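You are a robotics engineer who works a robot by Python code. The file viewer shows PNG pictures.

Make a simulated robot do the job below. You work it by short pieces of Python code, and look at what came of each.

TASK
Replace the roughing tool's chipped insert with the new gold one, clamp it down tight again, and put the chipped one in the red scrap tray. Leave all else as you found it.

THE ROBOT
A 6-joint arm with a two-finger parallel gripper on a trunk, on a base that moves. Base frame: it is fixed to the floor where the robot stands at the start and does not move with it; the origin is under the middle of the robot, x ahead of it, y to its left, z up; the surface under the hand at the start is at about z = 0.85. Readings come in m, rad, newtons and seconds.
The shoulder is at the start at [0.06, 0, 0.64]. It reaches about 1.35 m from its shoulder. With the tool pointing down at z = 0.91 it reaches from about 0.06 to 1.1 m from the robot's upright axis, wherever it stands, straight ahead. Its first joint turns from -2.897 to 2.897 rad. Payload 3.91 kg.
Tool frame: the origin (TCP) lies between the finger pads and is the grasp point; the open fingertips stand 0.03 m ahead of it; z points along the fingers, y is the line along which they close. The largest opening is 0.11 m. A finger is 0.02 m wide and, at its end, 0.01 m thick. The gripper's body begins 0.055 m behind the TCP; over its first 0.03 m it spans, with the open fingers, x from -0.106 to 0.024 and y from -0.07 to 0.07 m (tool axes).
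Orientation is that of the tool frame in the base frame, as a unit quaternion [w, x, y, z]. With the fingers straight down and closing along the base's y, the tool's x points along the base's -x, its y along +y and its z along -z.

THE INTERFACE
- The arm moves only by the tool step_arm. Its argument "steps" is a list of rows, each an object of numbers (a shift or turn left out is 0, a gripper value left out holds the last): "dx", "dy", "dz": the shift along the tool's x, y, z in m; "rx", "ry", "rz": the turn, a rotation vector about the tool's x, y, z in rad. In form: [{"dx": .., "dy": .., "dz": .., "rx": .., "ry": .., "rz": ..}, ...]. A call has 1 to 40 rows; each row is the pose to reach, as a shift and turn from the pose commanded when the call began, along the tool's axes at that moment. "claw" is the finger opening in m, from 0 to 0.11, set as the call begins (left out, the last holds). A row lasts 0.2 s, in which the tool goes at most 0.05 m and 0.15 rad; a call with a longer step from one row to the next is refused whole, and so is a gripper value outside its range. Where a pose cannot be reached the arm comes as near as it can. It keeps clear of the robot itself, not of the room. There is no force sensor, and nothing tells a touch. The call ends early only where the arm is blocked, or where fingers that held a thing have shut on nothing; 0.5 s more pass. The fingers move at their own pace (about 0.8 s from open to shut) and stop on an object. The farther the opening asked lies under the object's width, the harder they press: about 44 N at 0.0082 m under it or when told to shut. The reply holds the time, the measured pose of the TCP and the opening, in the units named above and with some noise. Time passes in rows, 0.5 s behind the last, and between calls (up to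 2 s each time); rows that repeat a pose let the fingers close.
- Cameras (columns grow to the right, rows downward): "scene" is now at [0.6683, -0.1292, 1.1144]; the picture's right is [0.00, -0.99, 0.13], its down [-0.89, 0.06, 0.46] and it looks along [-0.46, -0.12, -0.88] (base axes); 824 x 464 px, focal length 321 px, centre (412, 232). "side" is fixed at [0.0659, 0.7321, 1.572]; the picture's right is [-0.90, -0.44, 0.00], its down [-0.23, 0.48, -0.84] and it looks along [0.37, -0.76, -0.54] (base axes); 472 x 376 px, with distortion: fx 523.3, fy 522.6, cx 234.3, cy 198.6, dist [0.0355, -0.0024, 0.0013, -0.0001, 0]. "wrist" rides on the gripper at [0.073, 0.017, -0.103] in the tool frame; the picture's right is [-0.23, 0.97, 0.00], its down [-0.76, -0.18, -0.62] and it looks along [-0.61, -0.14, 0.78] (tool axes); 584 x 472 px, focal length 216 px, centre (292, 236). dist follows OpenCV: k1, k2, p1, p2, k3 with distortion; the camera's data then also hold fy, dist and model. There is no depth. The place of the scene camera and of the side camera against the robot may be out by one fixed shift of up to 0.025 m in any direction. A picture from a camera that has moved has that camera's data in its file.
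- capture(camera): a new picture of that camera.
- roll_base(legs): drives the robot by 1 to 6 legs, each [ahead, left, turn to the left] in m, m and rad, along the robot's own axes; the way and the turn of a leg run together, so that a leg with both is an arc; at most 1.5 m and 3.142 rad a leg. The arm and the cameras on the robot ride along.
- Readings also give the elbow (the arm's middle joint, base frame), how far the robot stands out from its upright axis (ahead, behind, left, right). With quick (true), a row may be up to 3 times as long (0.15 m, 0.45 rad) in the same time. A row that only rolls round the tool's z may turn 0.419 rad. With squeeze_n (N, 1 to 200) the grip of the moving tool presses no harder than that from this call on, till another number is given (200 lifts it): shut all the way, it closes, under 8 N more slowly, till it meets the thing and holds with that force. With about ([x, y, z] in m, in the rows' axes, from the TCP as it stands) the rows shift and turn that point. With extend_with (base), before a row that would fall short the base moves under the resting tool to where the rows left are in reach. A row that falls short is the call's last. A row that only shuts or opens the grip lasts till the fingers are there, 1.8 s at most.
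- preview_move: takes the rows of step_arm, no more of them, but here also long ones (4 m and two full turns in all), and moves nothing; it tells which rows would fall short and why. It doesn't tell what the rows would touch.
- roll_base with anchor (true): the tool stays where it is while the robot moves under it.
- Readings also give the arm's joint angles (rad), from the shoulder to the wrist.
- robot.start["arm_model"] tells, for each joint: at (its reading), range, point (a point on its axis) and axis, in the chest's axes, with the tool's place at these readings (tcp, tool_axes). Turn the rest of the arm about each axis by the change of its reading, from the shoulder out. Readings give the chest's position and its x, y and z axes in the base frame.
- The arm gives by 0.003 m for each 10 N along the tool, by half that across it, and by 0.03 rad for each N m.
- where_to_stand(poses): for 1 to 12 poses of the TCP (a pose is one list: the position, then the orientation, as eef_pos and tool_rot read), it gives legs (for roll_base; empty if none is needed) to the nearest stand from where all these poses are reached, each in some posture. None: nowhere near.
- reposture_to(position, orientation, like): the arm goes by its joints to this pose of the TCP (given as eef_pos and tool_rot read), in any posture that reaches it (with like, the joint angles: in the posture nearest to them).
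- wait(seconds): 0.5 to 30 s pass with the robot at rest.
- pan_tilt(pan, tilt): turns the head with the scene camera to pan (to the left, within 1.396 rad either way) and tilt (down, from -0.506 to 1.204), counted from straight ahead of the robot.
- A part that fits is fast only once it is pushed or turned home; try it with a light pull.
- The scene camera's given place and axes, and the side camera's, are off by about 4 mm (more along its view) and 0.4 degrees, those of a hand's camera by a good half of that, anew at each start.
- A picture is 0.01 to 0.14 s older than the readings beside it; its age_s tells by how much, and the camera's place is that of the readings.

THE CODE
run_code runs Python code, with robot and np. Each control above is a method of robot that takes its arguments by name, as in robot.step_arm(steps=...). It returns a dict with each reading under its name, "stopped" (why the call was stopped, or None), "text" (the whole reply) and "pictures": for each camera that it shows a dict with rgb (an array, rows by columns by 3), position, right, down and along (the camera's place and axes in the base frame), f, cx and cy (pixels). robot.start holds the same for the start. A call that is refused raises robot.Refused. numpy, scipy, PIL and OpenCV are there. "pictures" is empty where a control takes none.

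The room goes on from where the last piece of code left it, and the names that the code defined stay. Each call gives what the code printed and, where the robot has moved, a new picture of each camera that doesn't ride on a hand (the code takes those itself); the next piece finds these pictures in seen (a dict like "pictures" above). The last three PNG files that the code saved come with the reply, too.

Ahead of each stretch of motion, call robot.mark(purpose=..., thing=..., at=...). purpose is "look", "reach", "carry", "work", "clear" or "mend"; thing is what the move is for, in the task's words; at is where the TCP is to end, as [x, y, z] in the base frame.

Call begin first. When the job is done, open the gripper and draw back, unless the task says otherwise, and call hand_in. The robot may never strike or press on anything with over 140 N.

Request:
begin()

```text
The code runs in /workdir/runs/start0.
time_s: 0.0
eef_pos: [0.6155, -0.1152, 1.0972]
tool_rot: [-0.001, 0.0, 1.0, 0.001]
width: 0.1099
joint angles: [0.202, -0.047, 0.0, 1.573, 0.0, 1.614, -0.202]
elbow: [0.0755, -0.0033, 1.2341]
robot x, y, heading: [-0.0017, 0.0015, -0.003]
stands out: [0.727, 0.305, 0.305, 0.305]
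chest position: [0.0616, -0.0017, 0.6389]
chest axes: [[1.0, 0.0, -0.0028], [0.0, 1.0, 0.0004], [0.0028, -0.0004, 1.0]]
head pan, tilt: [-0.134, 0.482]
at 0 s; pictures: scene, side
```

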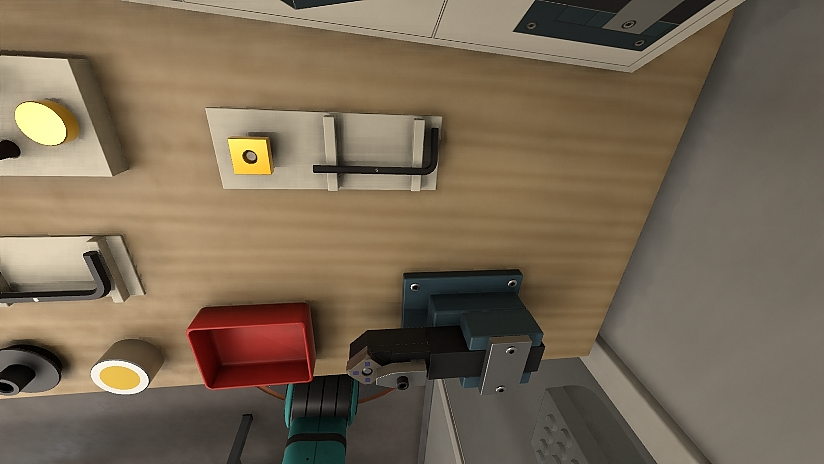

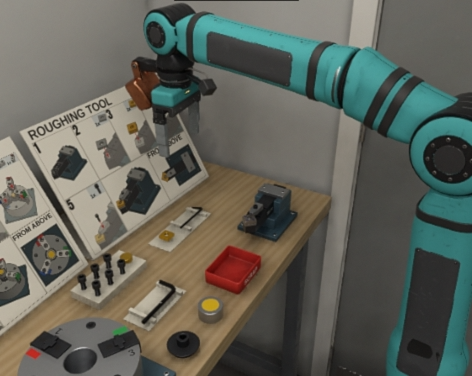

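```python
import json, cv2
from PIL import Image
s=robot.start
print({k:v for k,v in s.items() if k not in('pictures',)})
for k,p in s['pictures'].items(): print(k,{a:b for a,b in p.items() if a!='rgb'})
def save(p,name,sc=2,box=None):
    im=Image.fromarray(np.asarray(p['rgb']).astype(np.uint8))
    if box: im=im.crop(box)
    im=im.resize((int(im.width*sc),int(im.height*sc)),Image.LANCZOS); im.save(name)
w=robot.capture(camera='wrist'); print(w['text'])
pw=w['pictures']['wrist']; print({a:b for a,b in pw.items() if a!='rgb'})
save(pw,'w.png',2)
save(s['pictures']['scene'],'s.png',2)
save(s['pictures']['side'],'d.png',3)
```

```text
{'stopped': None, 'text': 'time_s: 0.0\neef_pos: [0.6155, -0.1152, 1.0972]\ntool_rot: [-0.001, 0.0, 1.0, 0.001]\nwidth: 0.1099\njoint angles: [0.202, -0.047, 0.0, 1.573, 0.0, 1.614, -0.202]\nelbow: [0.0755, -0.0033, 1.2341]\nrobot x, y, heading: [-0.0017, 0.0015, -0.003]\nstands out: [0.727, 0.305, 0.305, 0.305]\nchest position: [0.0616, -0.0017, 0.6389]\nchest axes: [[1.0, 0.0, -0.0028], [0.0, 1.0, 0.0004], [0.0028, -0.0004, 1.0]]\nhead pan, tilt: [-0.134, 0.482]', 'time_s': 0.0, 'eef_pos': [0.6155, -0.1152, 1.0972], 'tool_rot': [-0.001, 0.0, 1.0, 0.001], 'width': 0.1099, 'joint angles': [0.202, -0.047, 0.0, 1.573, 0.0, 1.614, -0.202], 'elbow': [0.0755, -0.0033, 1.2341], 'robot x, y, heading': [-0.0017, 0.0015, -0.003], 'stands out': [0.727, 0.305, 0.305, 0.305], 'chest position': [0.0616, -0.0017, 0.6389], 'chest axes': [[1.0, 0.0, -0.0028], [0.0, 1.0, 0.0004], [0.0028, -0.0004, 1.0]], 'head pan, tilt': [-0.134, 0.482], 'arm_model': {'at': [0.20263, -0.0466, 0.0, 1.57202, 0.00035, 1.61426, -0.20263], 'range': [[-2.86234, 2.86234], [-1.46608, 2.05949], [0.0, 0.0], [0.03491, 2.56563], [-2.86234, 2.86234], [-2.00713, 2.00713], [-3.00197, 3.00197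]], 'point': [[-0.0013, 0.0002, -0.1493], [-0.0018, 0.0002, 0.0007], [-0.0104, 0.002, 0.1783], [0.0148, -0.0033, 0.595], [0.1839, -0.038, 0.6497], [0.548, -0.1129, 0.6676], [0.5483, -0.1129, 0.5976]], 'axis': [[0.0028, -0.0004, -1.0], [0.2013, 0.9795, 0.0002], [0.0, 0.0, 0.0], [0.2013, 0.9795, 0.0002], [0.9784, -0.2011, 0.0481], [0.2013, 0.9795, 0.0006], [0.0046, -0.0003, -1.0]], 'slides': [False, False, False, False, False, False, False], 'tcp': [0.5489, -0.1129, 0.4626], 'tool_axes': [[-1.0, 0.0001, -0.0046], [0.0001, 1.0, -0.0003], [0.0046, -0.0003, -1.0]]}}
scene {'position': array([ 0.6683, -0.1292,  1.1144]), 'right': array([ 0.    , -0.9909,  0.1344]), 'down': array([-0.8857,  0.0624,  0.46  ]), 'along': array([-0.4643, -0.1191, -0.8777]), 'f': 320.6, 'cx': 412.0, 'cy': 232.0, 'age_s': 0.072}
wrist {'position': array([ 0.5427, -0.0962,  1.2003]), 'right': array([ 2.282e-01,  9.736e-01, -6.000e-04]), 'down': array([ 0.7621, -0.1782,  0.6223]), 'along': array([ 0.6058, -0.1425, -0.7828]), 'f': 215.9, 'cx': 292.0, 'cy': 236.0, 'age_s': 0.075}
side {'position': array([0.0659, 0.7321, 1.572 ]), 'right': array([-0.9003, -0.4352,  0.    ]), 'down': array([-0.2335,  0.483 , -0.8439]), 'along': array([ 0.3673, -0.7598, -0.5365]), 'f': 523.3, 'cx': 234.3, 'cy': 198.6, 'fy': 522.6, 'dist': array([ 0.0355, -0.0024,  0.0013, -0.0001,  0.    ]), 'model': 'radial', 'age_s': 0.077}
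taken
{'position': array([ 0.5427, -0.0962,  1.2003]), 'right': array([ 2.282e-01,  9.736e-01, -6.000e-04]), 'down': array([ 0.7621, -0.1782,  0.6223]), 'along': array([ 0.6058, -0.1425, -0.7828]), 'f': 215.9, 'cx': 292.0, 'cy': 236.0, 'age_s': 0.075}
at 0 s; pictures: w.png, s.png, d.png
```

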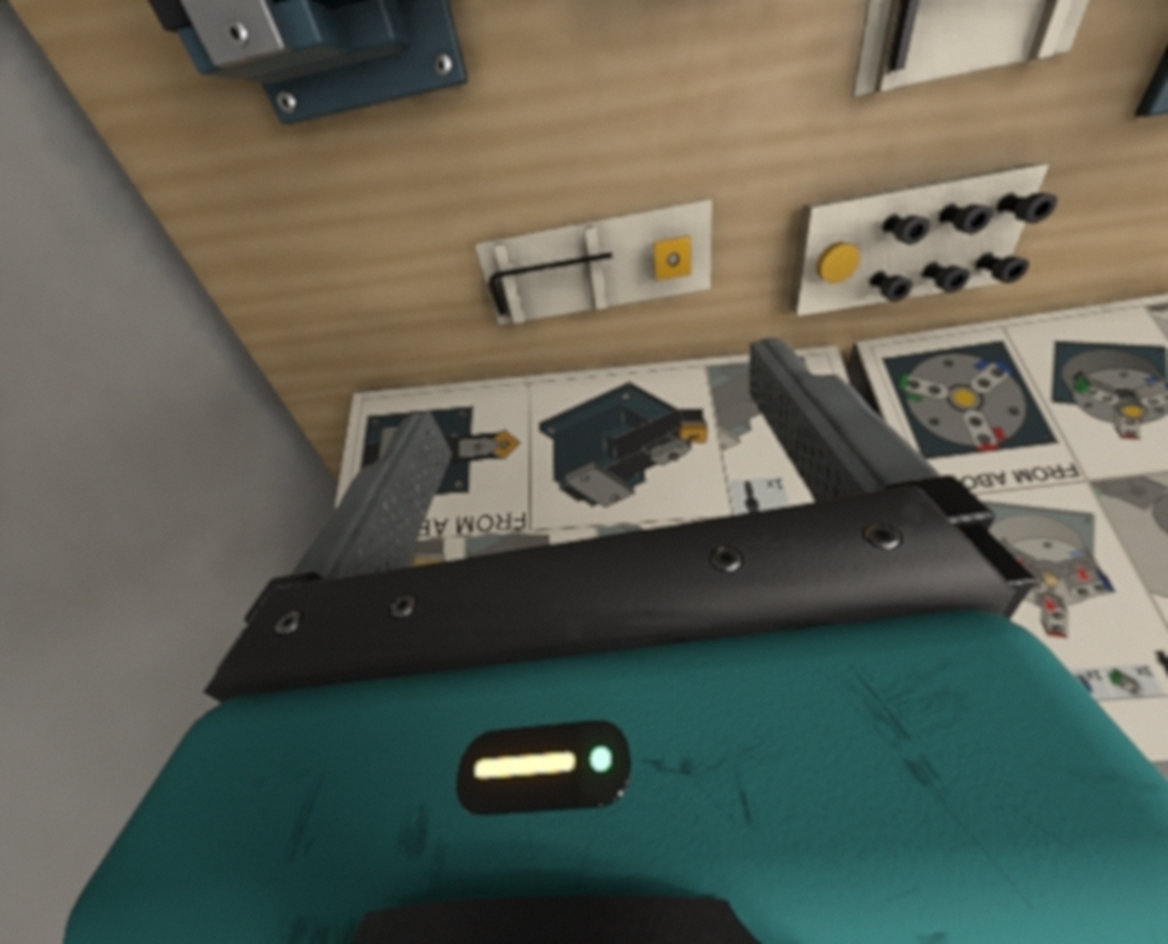

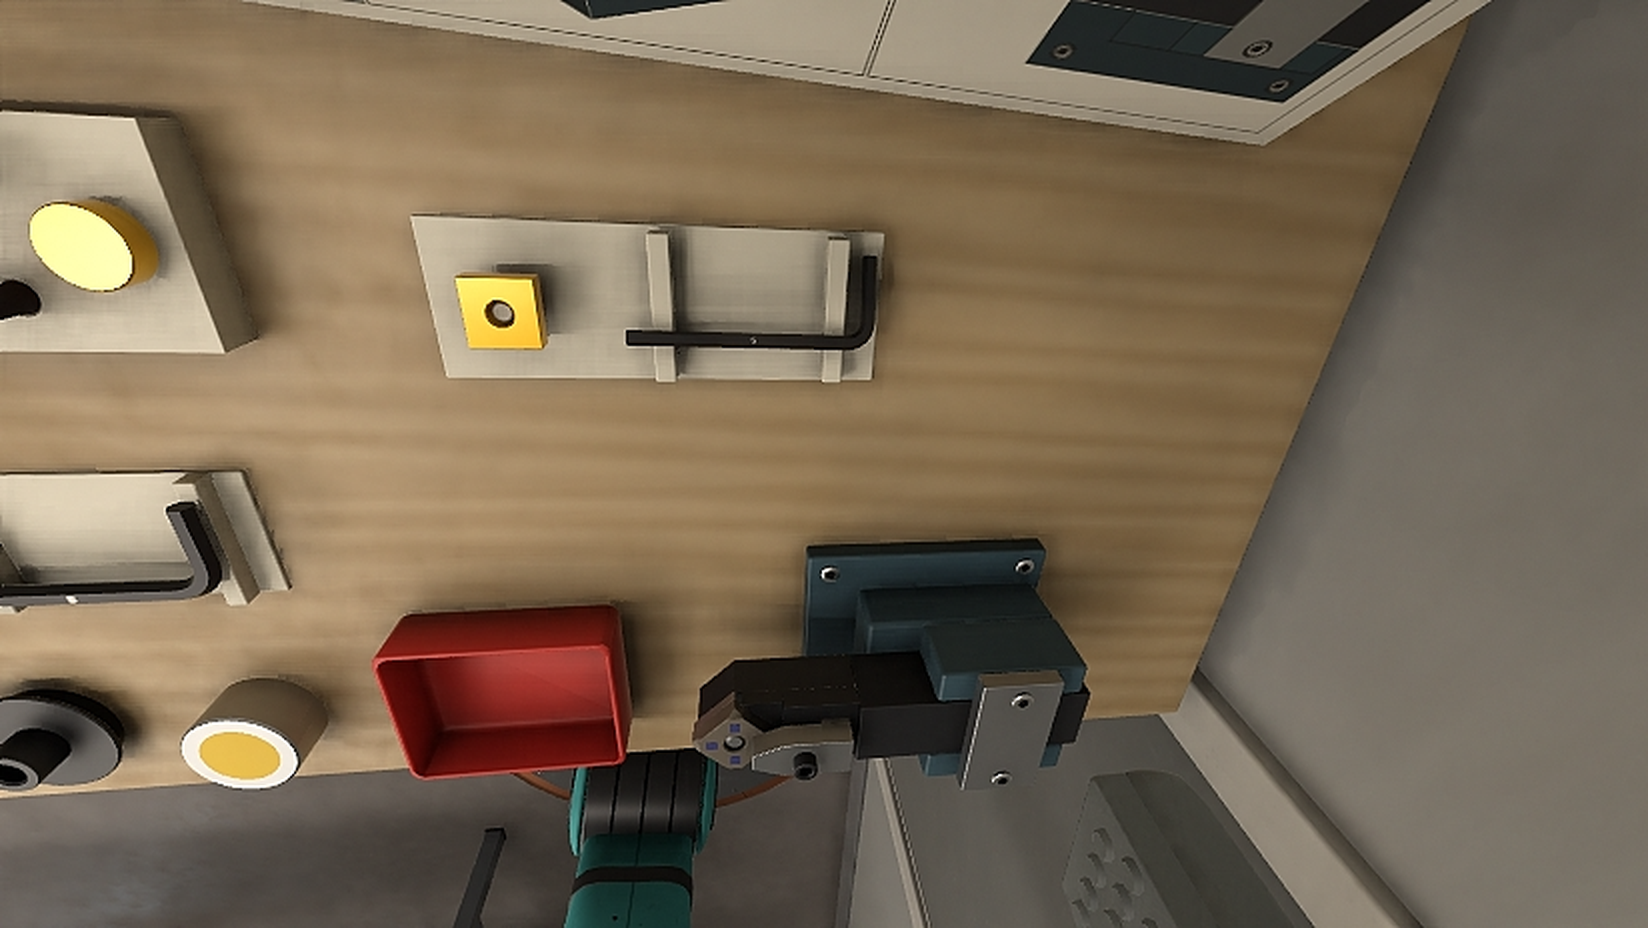

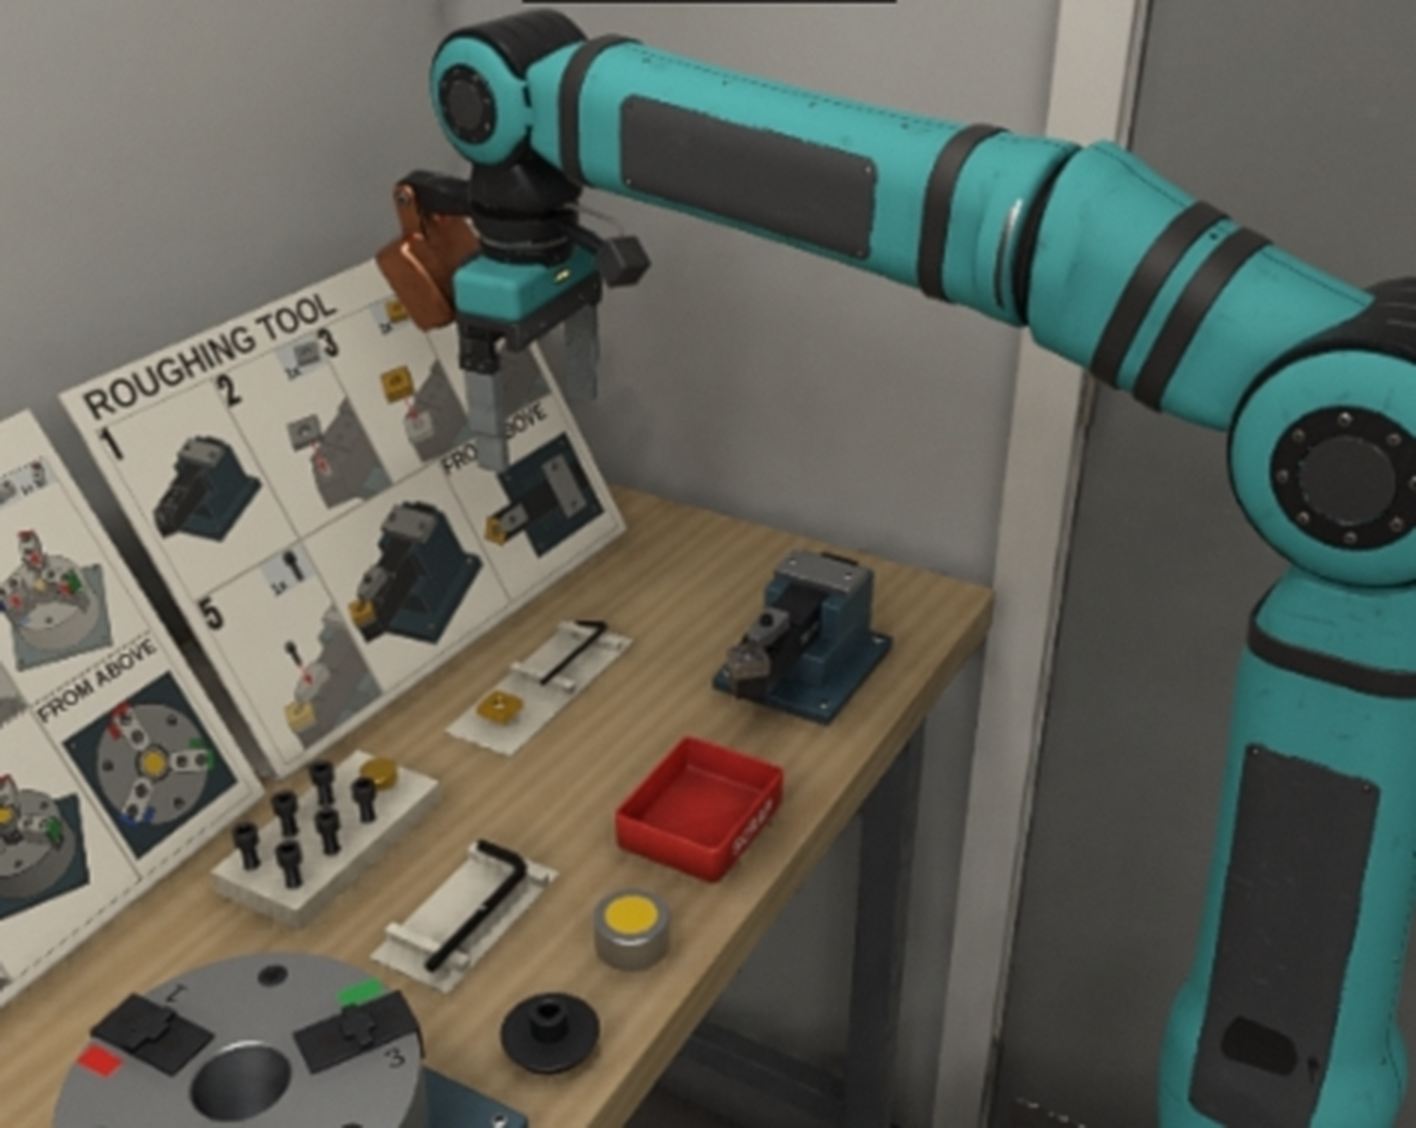

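```python
P0=s['pictures']['scene']; D0=s['pictures']['side']; W0=pw
save(P0,'a.png',8,(330,300,470,410))
save(P0,'b.png',6,(200,95,460,205))
robot.mark(purpose='look',thing='instruction board of the roughing tool',at=[0.6155,-0.1152,1.0972])
r=robot.pan_tilt(pan=0.0,tilt=-0.5)
print(r['text']); print(r['pictures'].keys())
P1=robot.capture(camera='scene')['pictures']['scene']; print({a:b for a,b in P1.items() if a!='rgb'})
save(P1,'c.png',2)
```

```text
time_s: 1.6
eef_pos: [0.6156, -0.1156, 1.097]
tool_rot: [-0.001, 0.0, 1.0, 0.001]
width: 0.1099
joint angles: [0.204, -0.045, 0.0, 1.573, 0.0, 1.614, -0.202]
elbow: [0.0795, -0.0035, 1.2365]
robot x, y, heading: [-0.0017, 0.0015, -0.003]
stands out: [0.778, 0.305, 0.305, 0.305]
chest position: [0.0616, -0.0017, 0.6389]
chest axes: [[1.0, 0.0, -0.0028], [0.0, 1.0, 0.0004], [0.0028, -0.0004, 1.0]]
head pan, tilt: [-0.002, -0.499]
dict_keys([])
{'position': array([ 0.7777, -0.1143,  1.1374]), 'right': array([-1.e-04, -1.e+00,  8.e-04]), 'down': array([-8.792e-01, -3.000e-04, -4.764e-01]), 'along': array([ 4.764e-01, -7.000e-04, -8.792e-01]), 'f': 320.6, 'cx': 412.0, 'cy': 232.0, 'age_s': 0.084}
at 2 s; pictures: scene, side, a.png, b.png, c.png
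```

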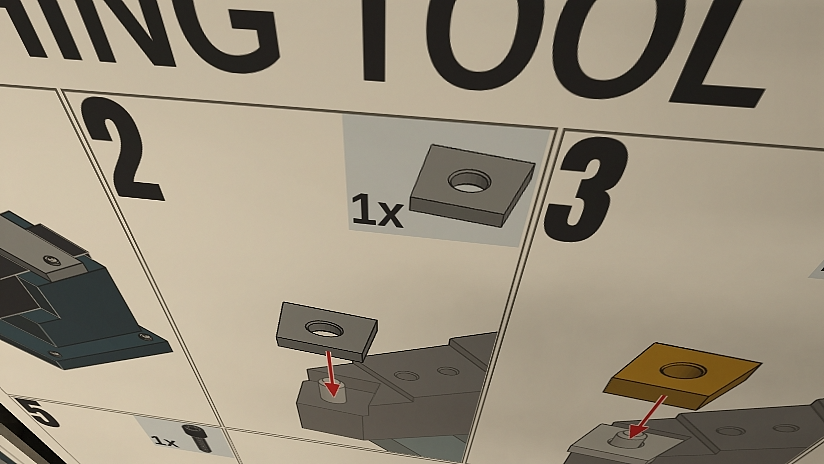

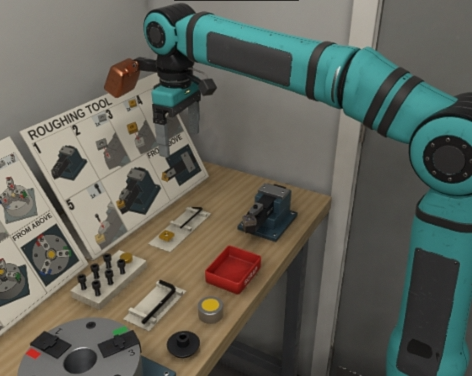

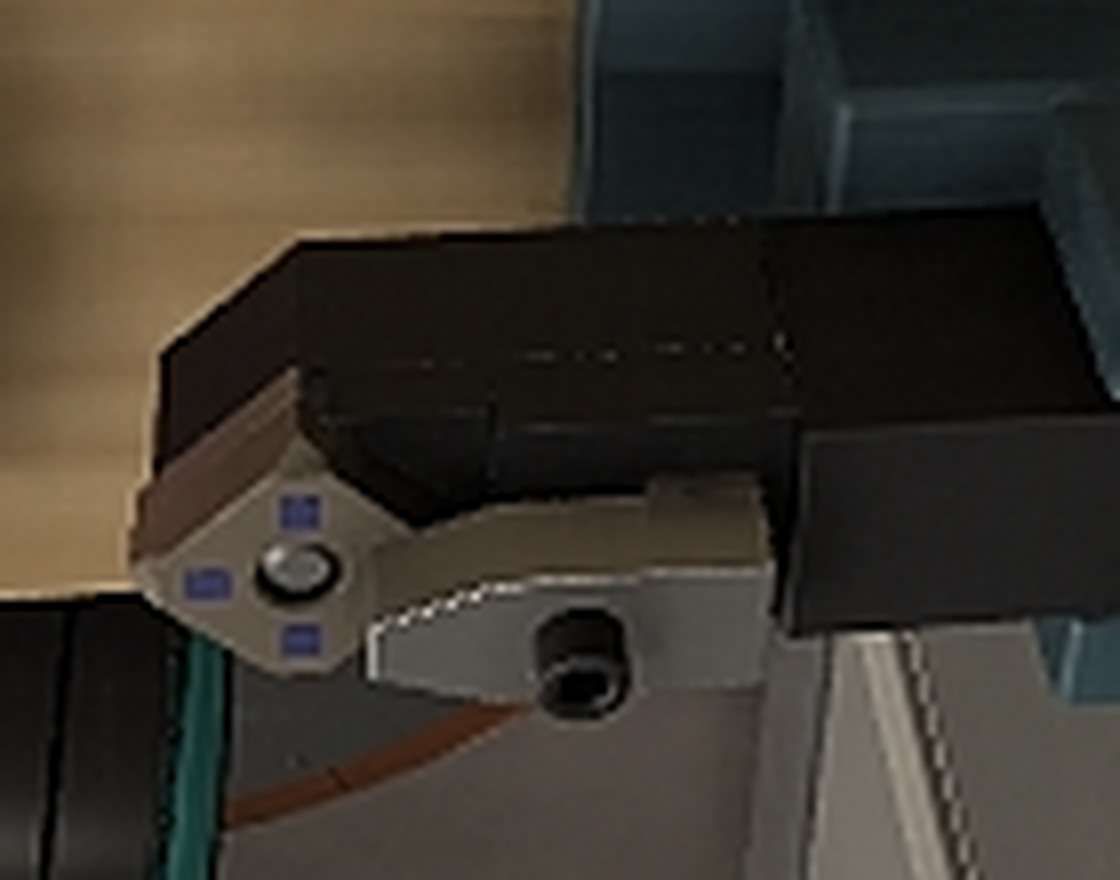

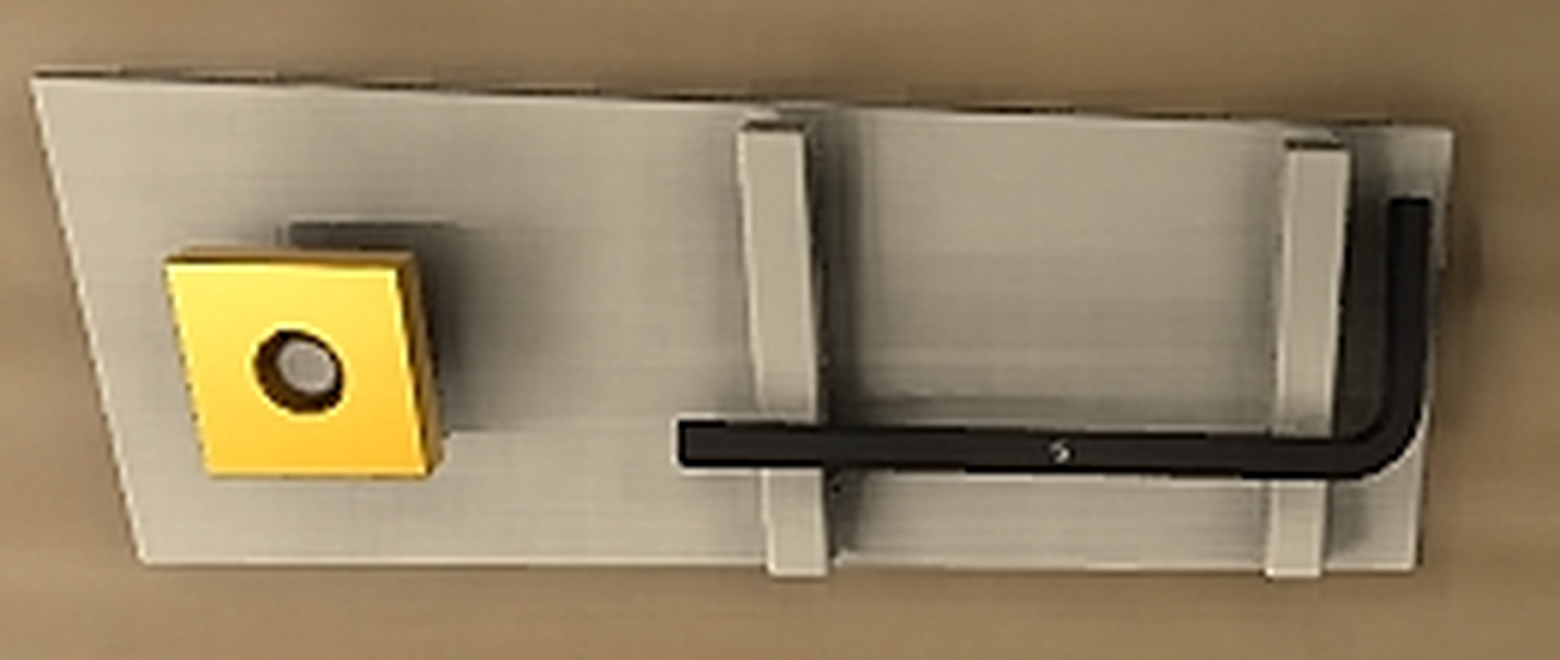

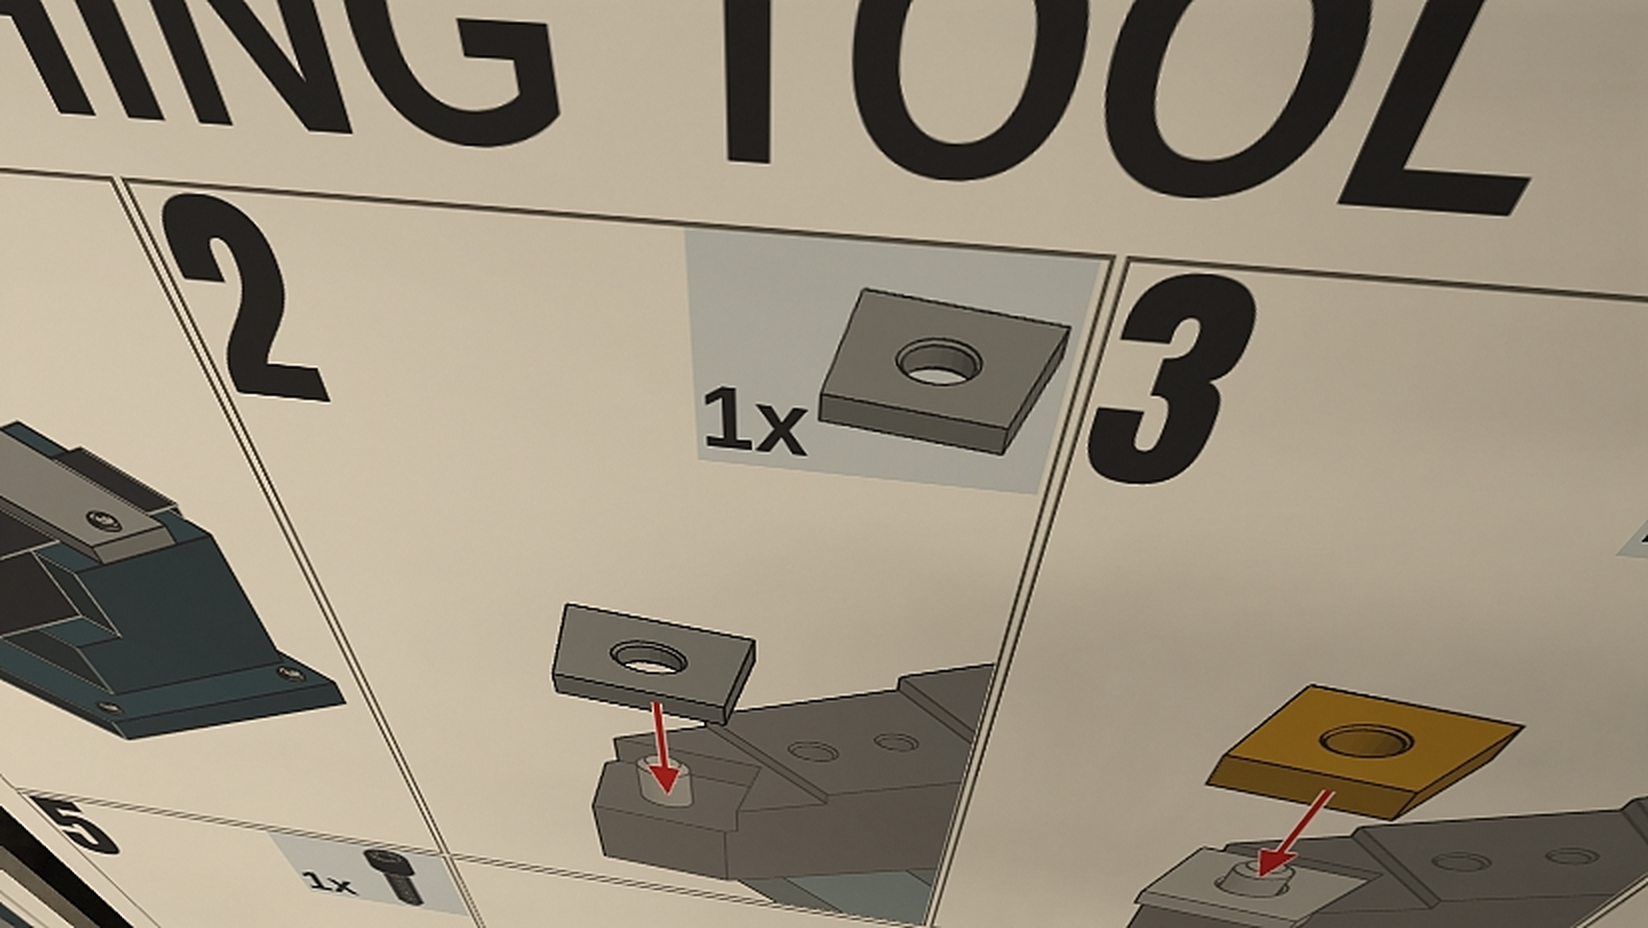

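```python
r=robot.pan_tilt(pan=-0.35,tilt=-0.15)
P2=robot.capture(camera='scene')['pictures']['scene']; print({a:b for a,b in P2.items() if a!='rgb'})
save(P2,'c.png',2)
D1=robot.capture(camera='side')['pictures']['side']
save(D1,'d.png',6,(90,70,310,260))
```

```text
{'position': array([ 0.7422, -0.1523,  1.1231]), 'right': array([ 5.000e-04, -9.395e-01,  3.425e-01]), 'down': array([-0.9891, -0.051 , -0.1383]), 'along': array([ 0.1474, -0.3387, -0.9293]), 'f': 320.6, 'cx': 412.0, 'cy': 232.0, 'age_s': 0.076}
at 3 s; pictures: scene, side, c.png, d.png
```

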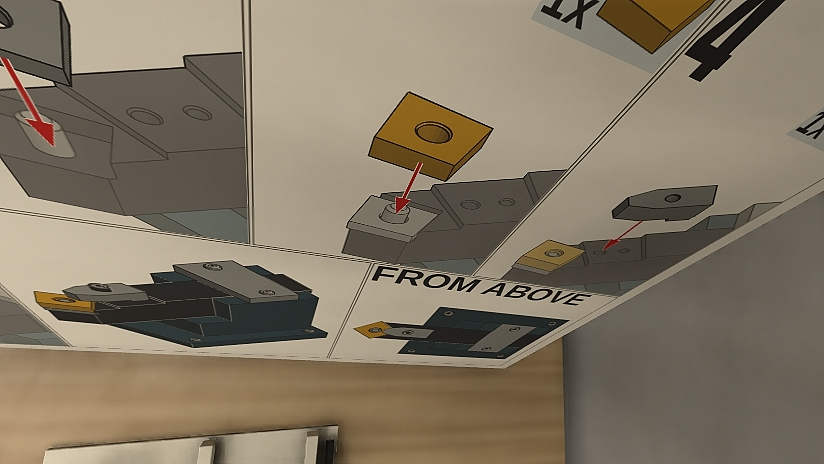

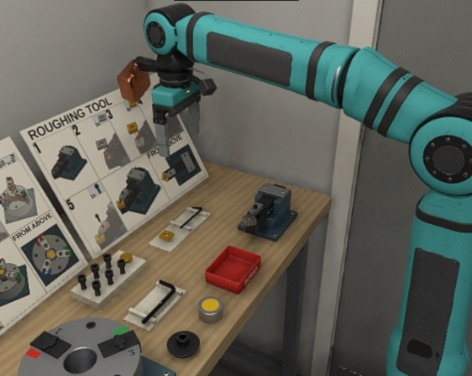

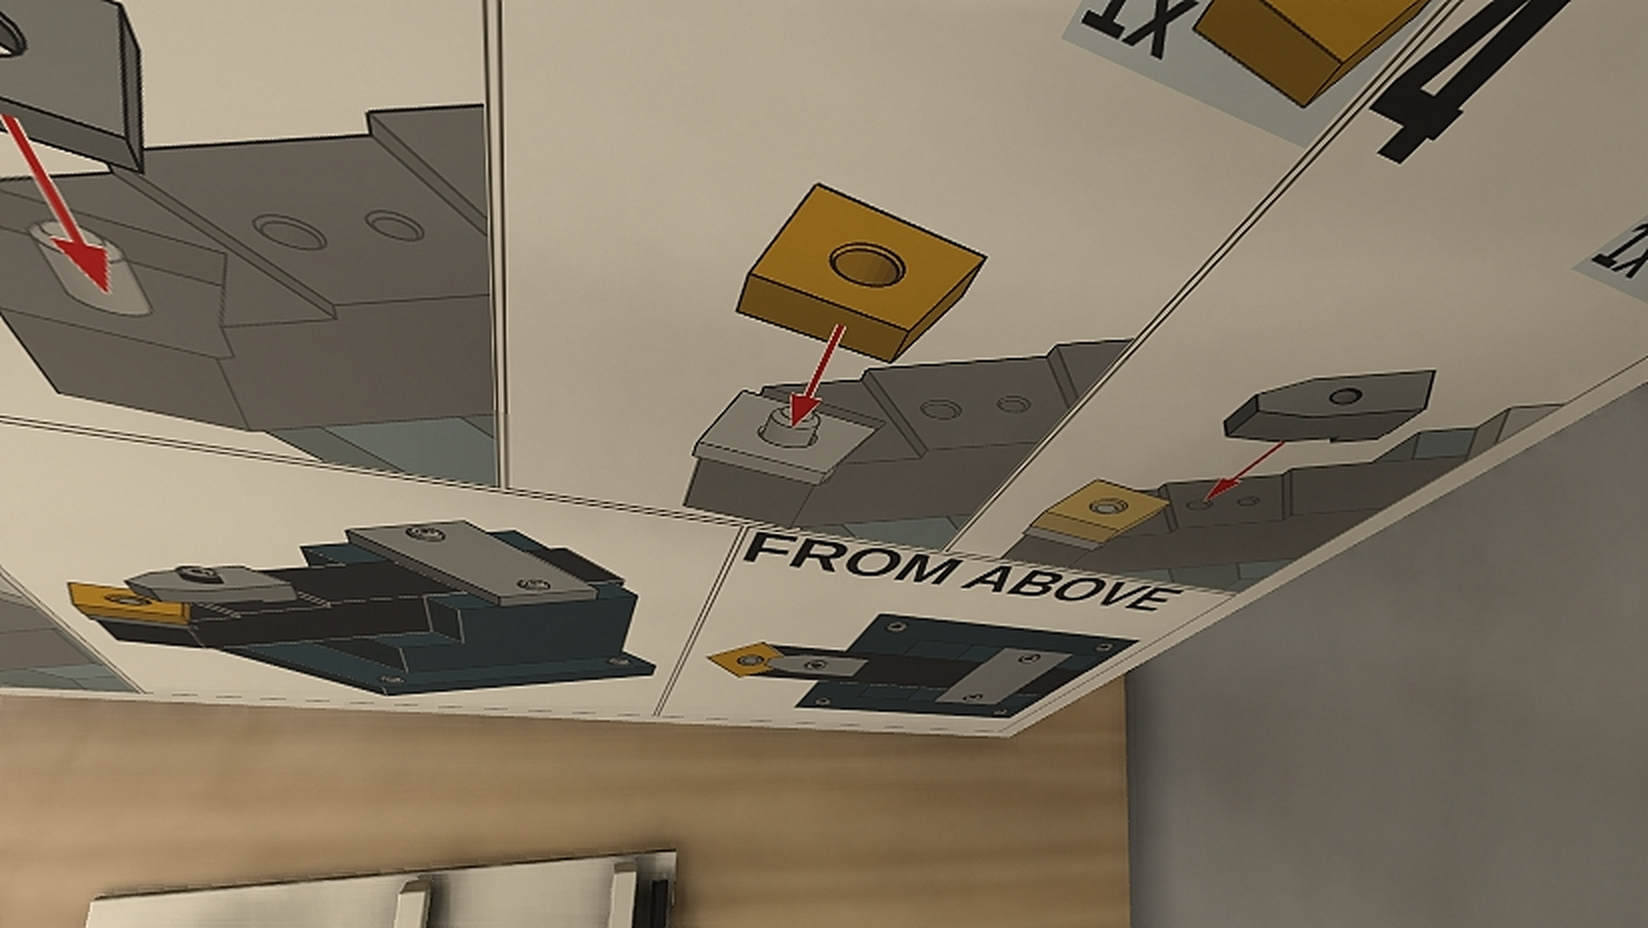

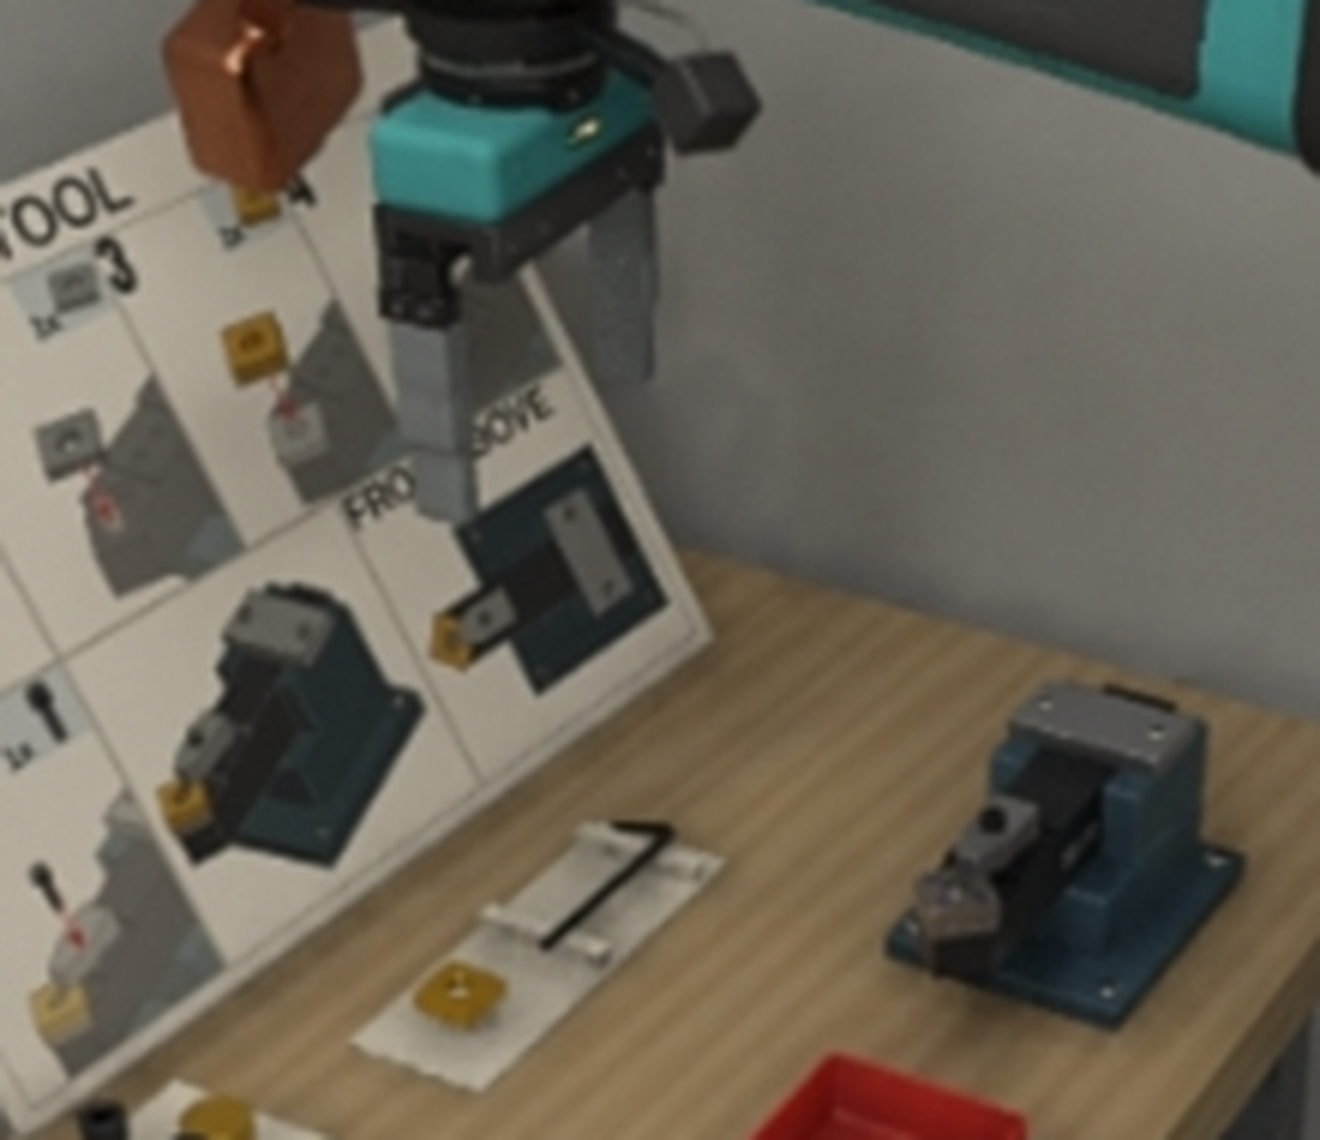

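```python
r=robot.pan_tilt(pan=-0.95,tilt=-0.3)
P3=robot.capture(camera='scene')['pictures']['scene']
save(P3,'a.png',2)
r=robot.pan_tilt(pan=0.35,tilt=0.1)
P4=robot.capture(camera='scene')['pictures']['scene']
save(P4,'b.png',2)
print(r['text'])
```

```text
time_s: 6.2
eef_pos: [0.6156, -0.1156, 1.097]
tool_rot: [-0.001, 0.0, 1.0, 0.001]
width: 0.1099
joint angles: [0.204, -0.045, 0.0, 1.571, 0.0, 1.614, -0.202]
elbow: [0.0795, -0.0035, 1.2365]
robot x, y, heading: [-0.0017, 0.0015, -0.003]
stands out: [0.738, 0.305, 0.305, 0.305]
chest position: [0.0616, -0.0017, 0.6389]
chest axes: [[1.0, 0.0, -0.0028], [0.0, 1.0, 0.0004], [0.0028, -0.0004, 1.0]]
head pan, tilt: [0.349, 0.098]
at 6 s; pictures: scene, side, a.png, b.png
```

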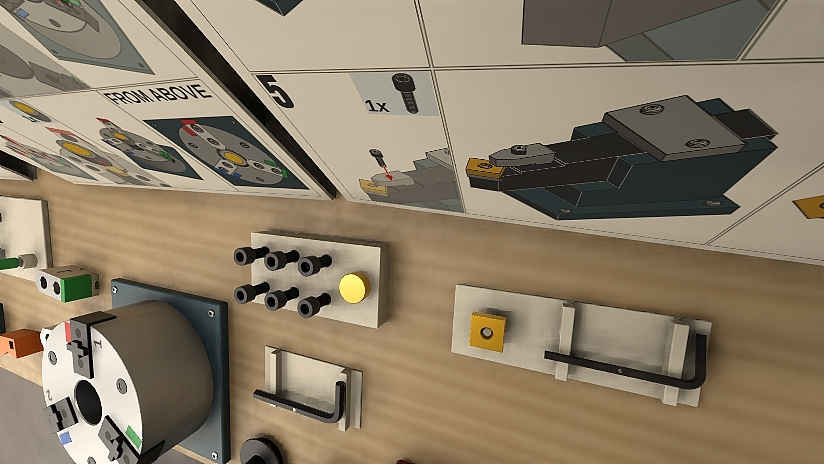

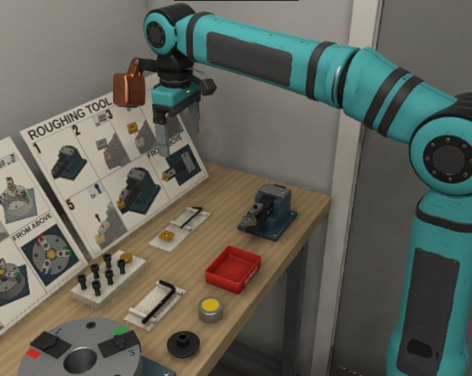

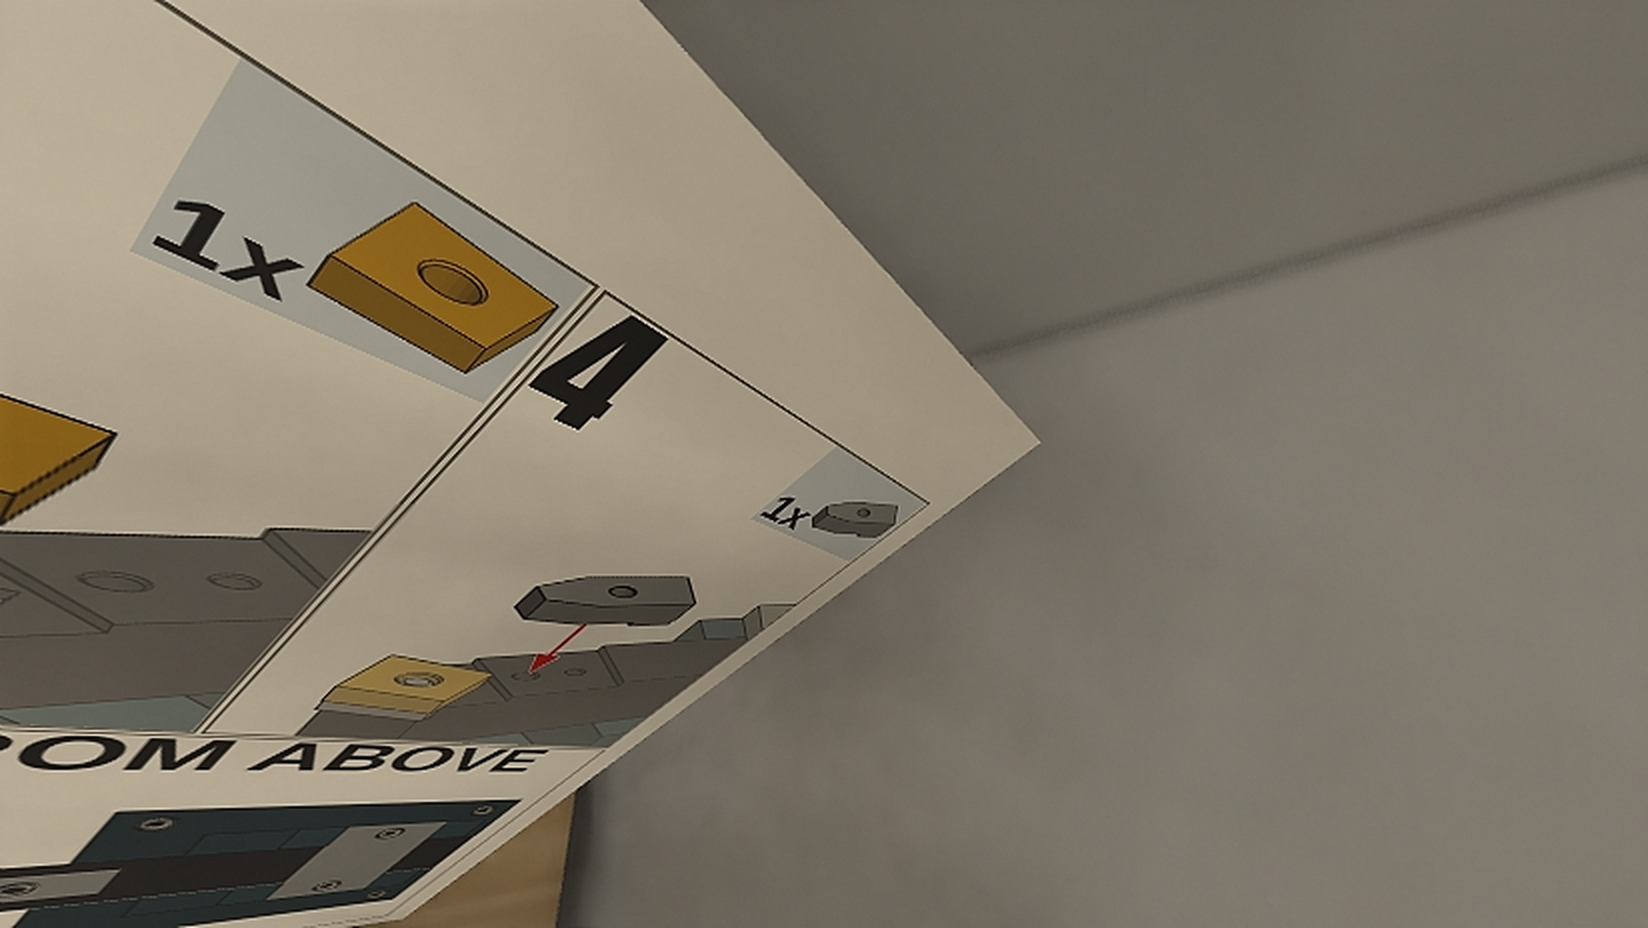

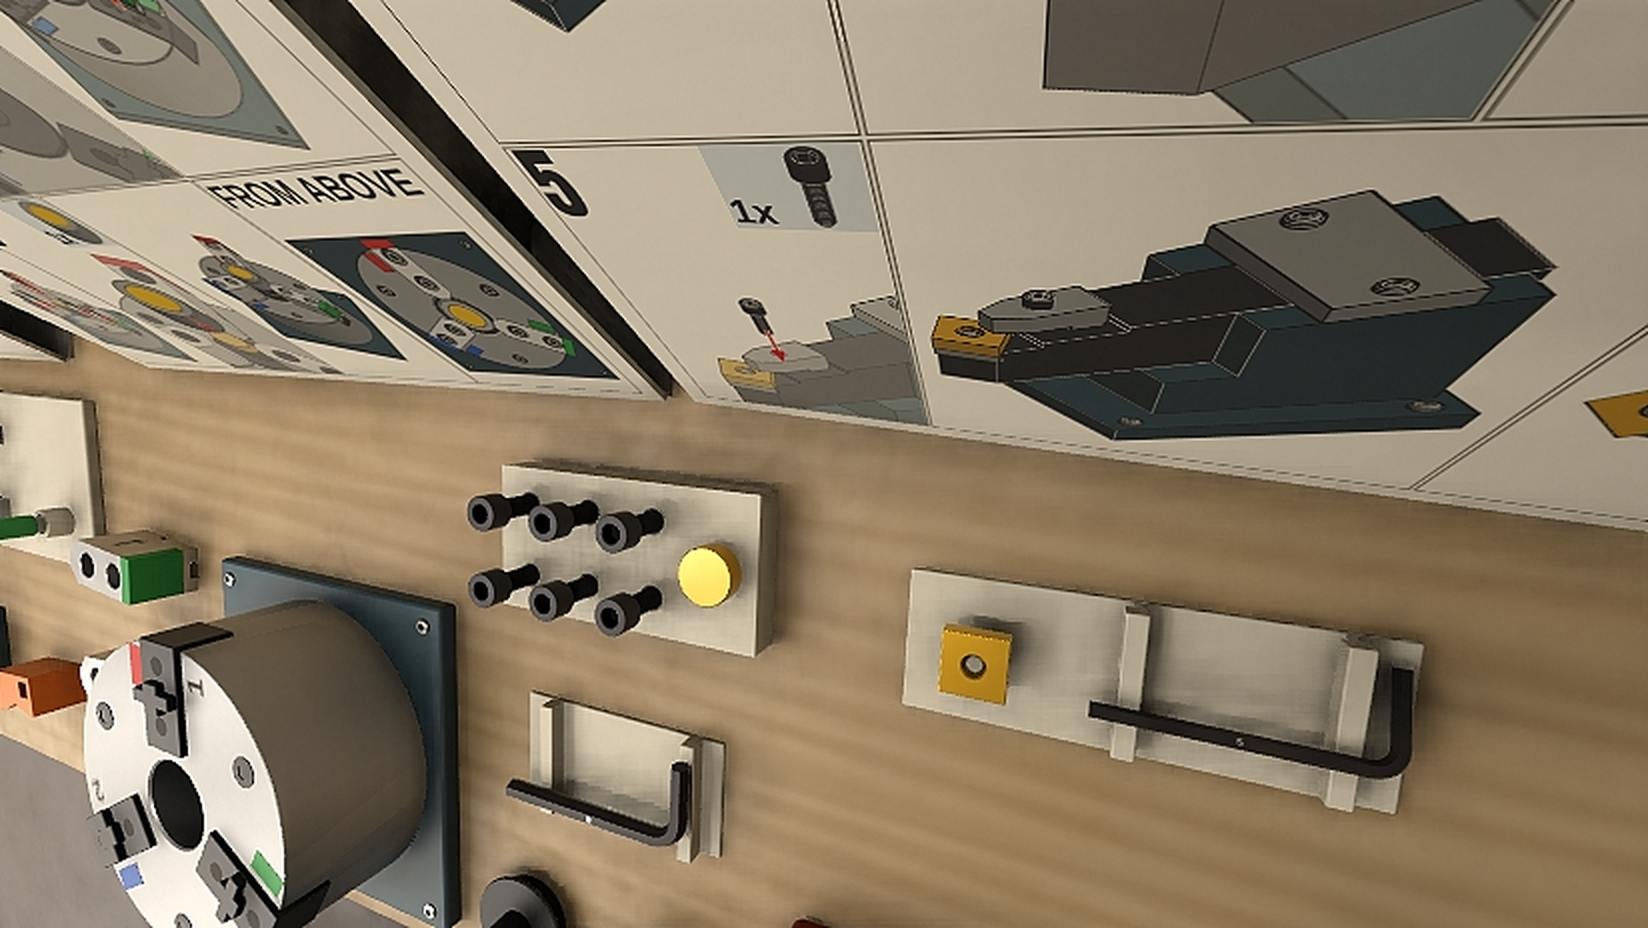

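```python
robot.mark(purpose='look',thing='roughing tool',at=[0.6155,-0.1152,1.0972])
r=robot.pan_tilt(pan=0.0,tilt=0.7)
print(r['text'])
P5=robot.capture(camera='scene')['pictures']['scene'];print({a:b for a,b in P5.items() if a!='rgb'})
save(P5,'a.png',2)
def Rc(p): return np.array([p['right'],p['down'],p['along']])
def ray(p,u,v):
    x=np.array([(u-p['cx'])/p['f'],(v-p['cy'])/p.get('fy',p['f']),1.])
    d=Rc(p).T@x; return d/np.linalg.norm(d)
def virt(p,n,up,cen,f,size,name=None):
    n=np.array(n,float);n/=np.linalg.norm(n); rt=np.cross(n,up);rt/=np.linalg.norm(rt);dn=np.cross(n,rt)
    c=ray(p,*cen);c=c/(c@n)
    uu,vv=np.meshgrid(np.arange(size[0])-size[0]/2,np.arange(size[1])-size[1]/2)
    d=c+uu[...,None]/f*rt+vv[...,None]/f*dn
    q=d@Rc(p).T
    im=cv2.remap(np.asarray(p['rgb']).astype(np.uint8),(q[...,0]/q[...,2]*p['f']+p['cx']).astype('f4'),(q[...,1]/q[...,2]*p['f']+p['cy']).astype('f4'),cv2.INTER_CUBIC)
    if name: Image.fromarray(im).save(name)
    return im
virt(P3,[0.82,-0.07,-0.57],[0,0,1],(330,290),450,(1000,1000),'b.png')
virt(P4,[0.82,-0.07,-0.57],[0,0,1],(385,140),700,(1000,1000),'c.png');
```

```text
time_s: 7.4
eef_pos: [0.6156, -0.1156, 1.097]
tool_rot: [-0.001, 0.0, 1.0, 0.001]
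width: 0.1099
joint angles: [0.204, -0.045, 0.0, 1.573, 0.0, 1.614, -0.202]
elbow: [0.0795, -0.0035, 1.2365]
robot x, y, heading: [-0.0017, 0.0015, -0.003]
stands out: [0.725, 0.305, 0.305, 0.305]
chest position: [0.0616, -0.0017, 0.6389]
chest axes: [[1.0, 0.0, -0.0028], [0.0, 1.0, 0.0004], [0.0028, -0.0004, 1.0]]
head pan, tilt: [0.101, 0.527]
cut short: leg 1
{'position': array([ 0.6633, -0.1027,  1.1153]), 'right': array([-3.000e-04, -9.948e-01, -1.017e-01]), 'down': array([-0.8635, -0.051 ,  0.5017]), 'along': array([-0.5043,  0.0879, -0.859 ]), 'f': 320.6, 'cx': 412.0, 'cy': 232.0, 'age_s': 0.088}
at 7 s; pictures: scene, side, a.png, b.png, c.png
```

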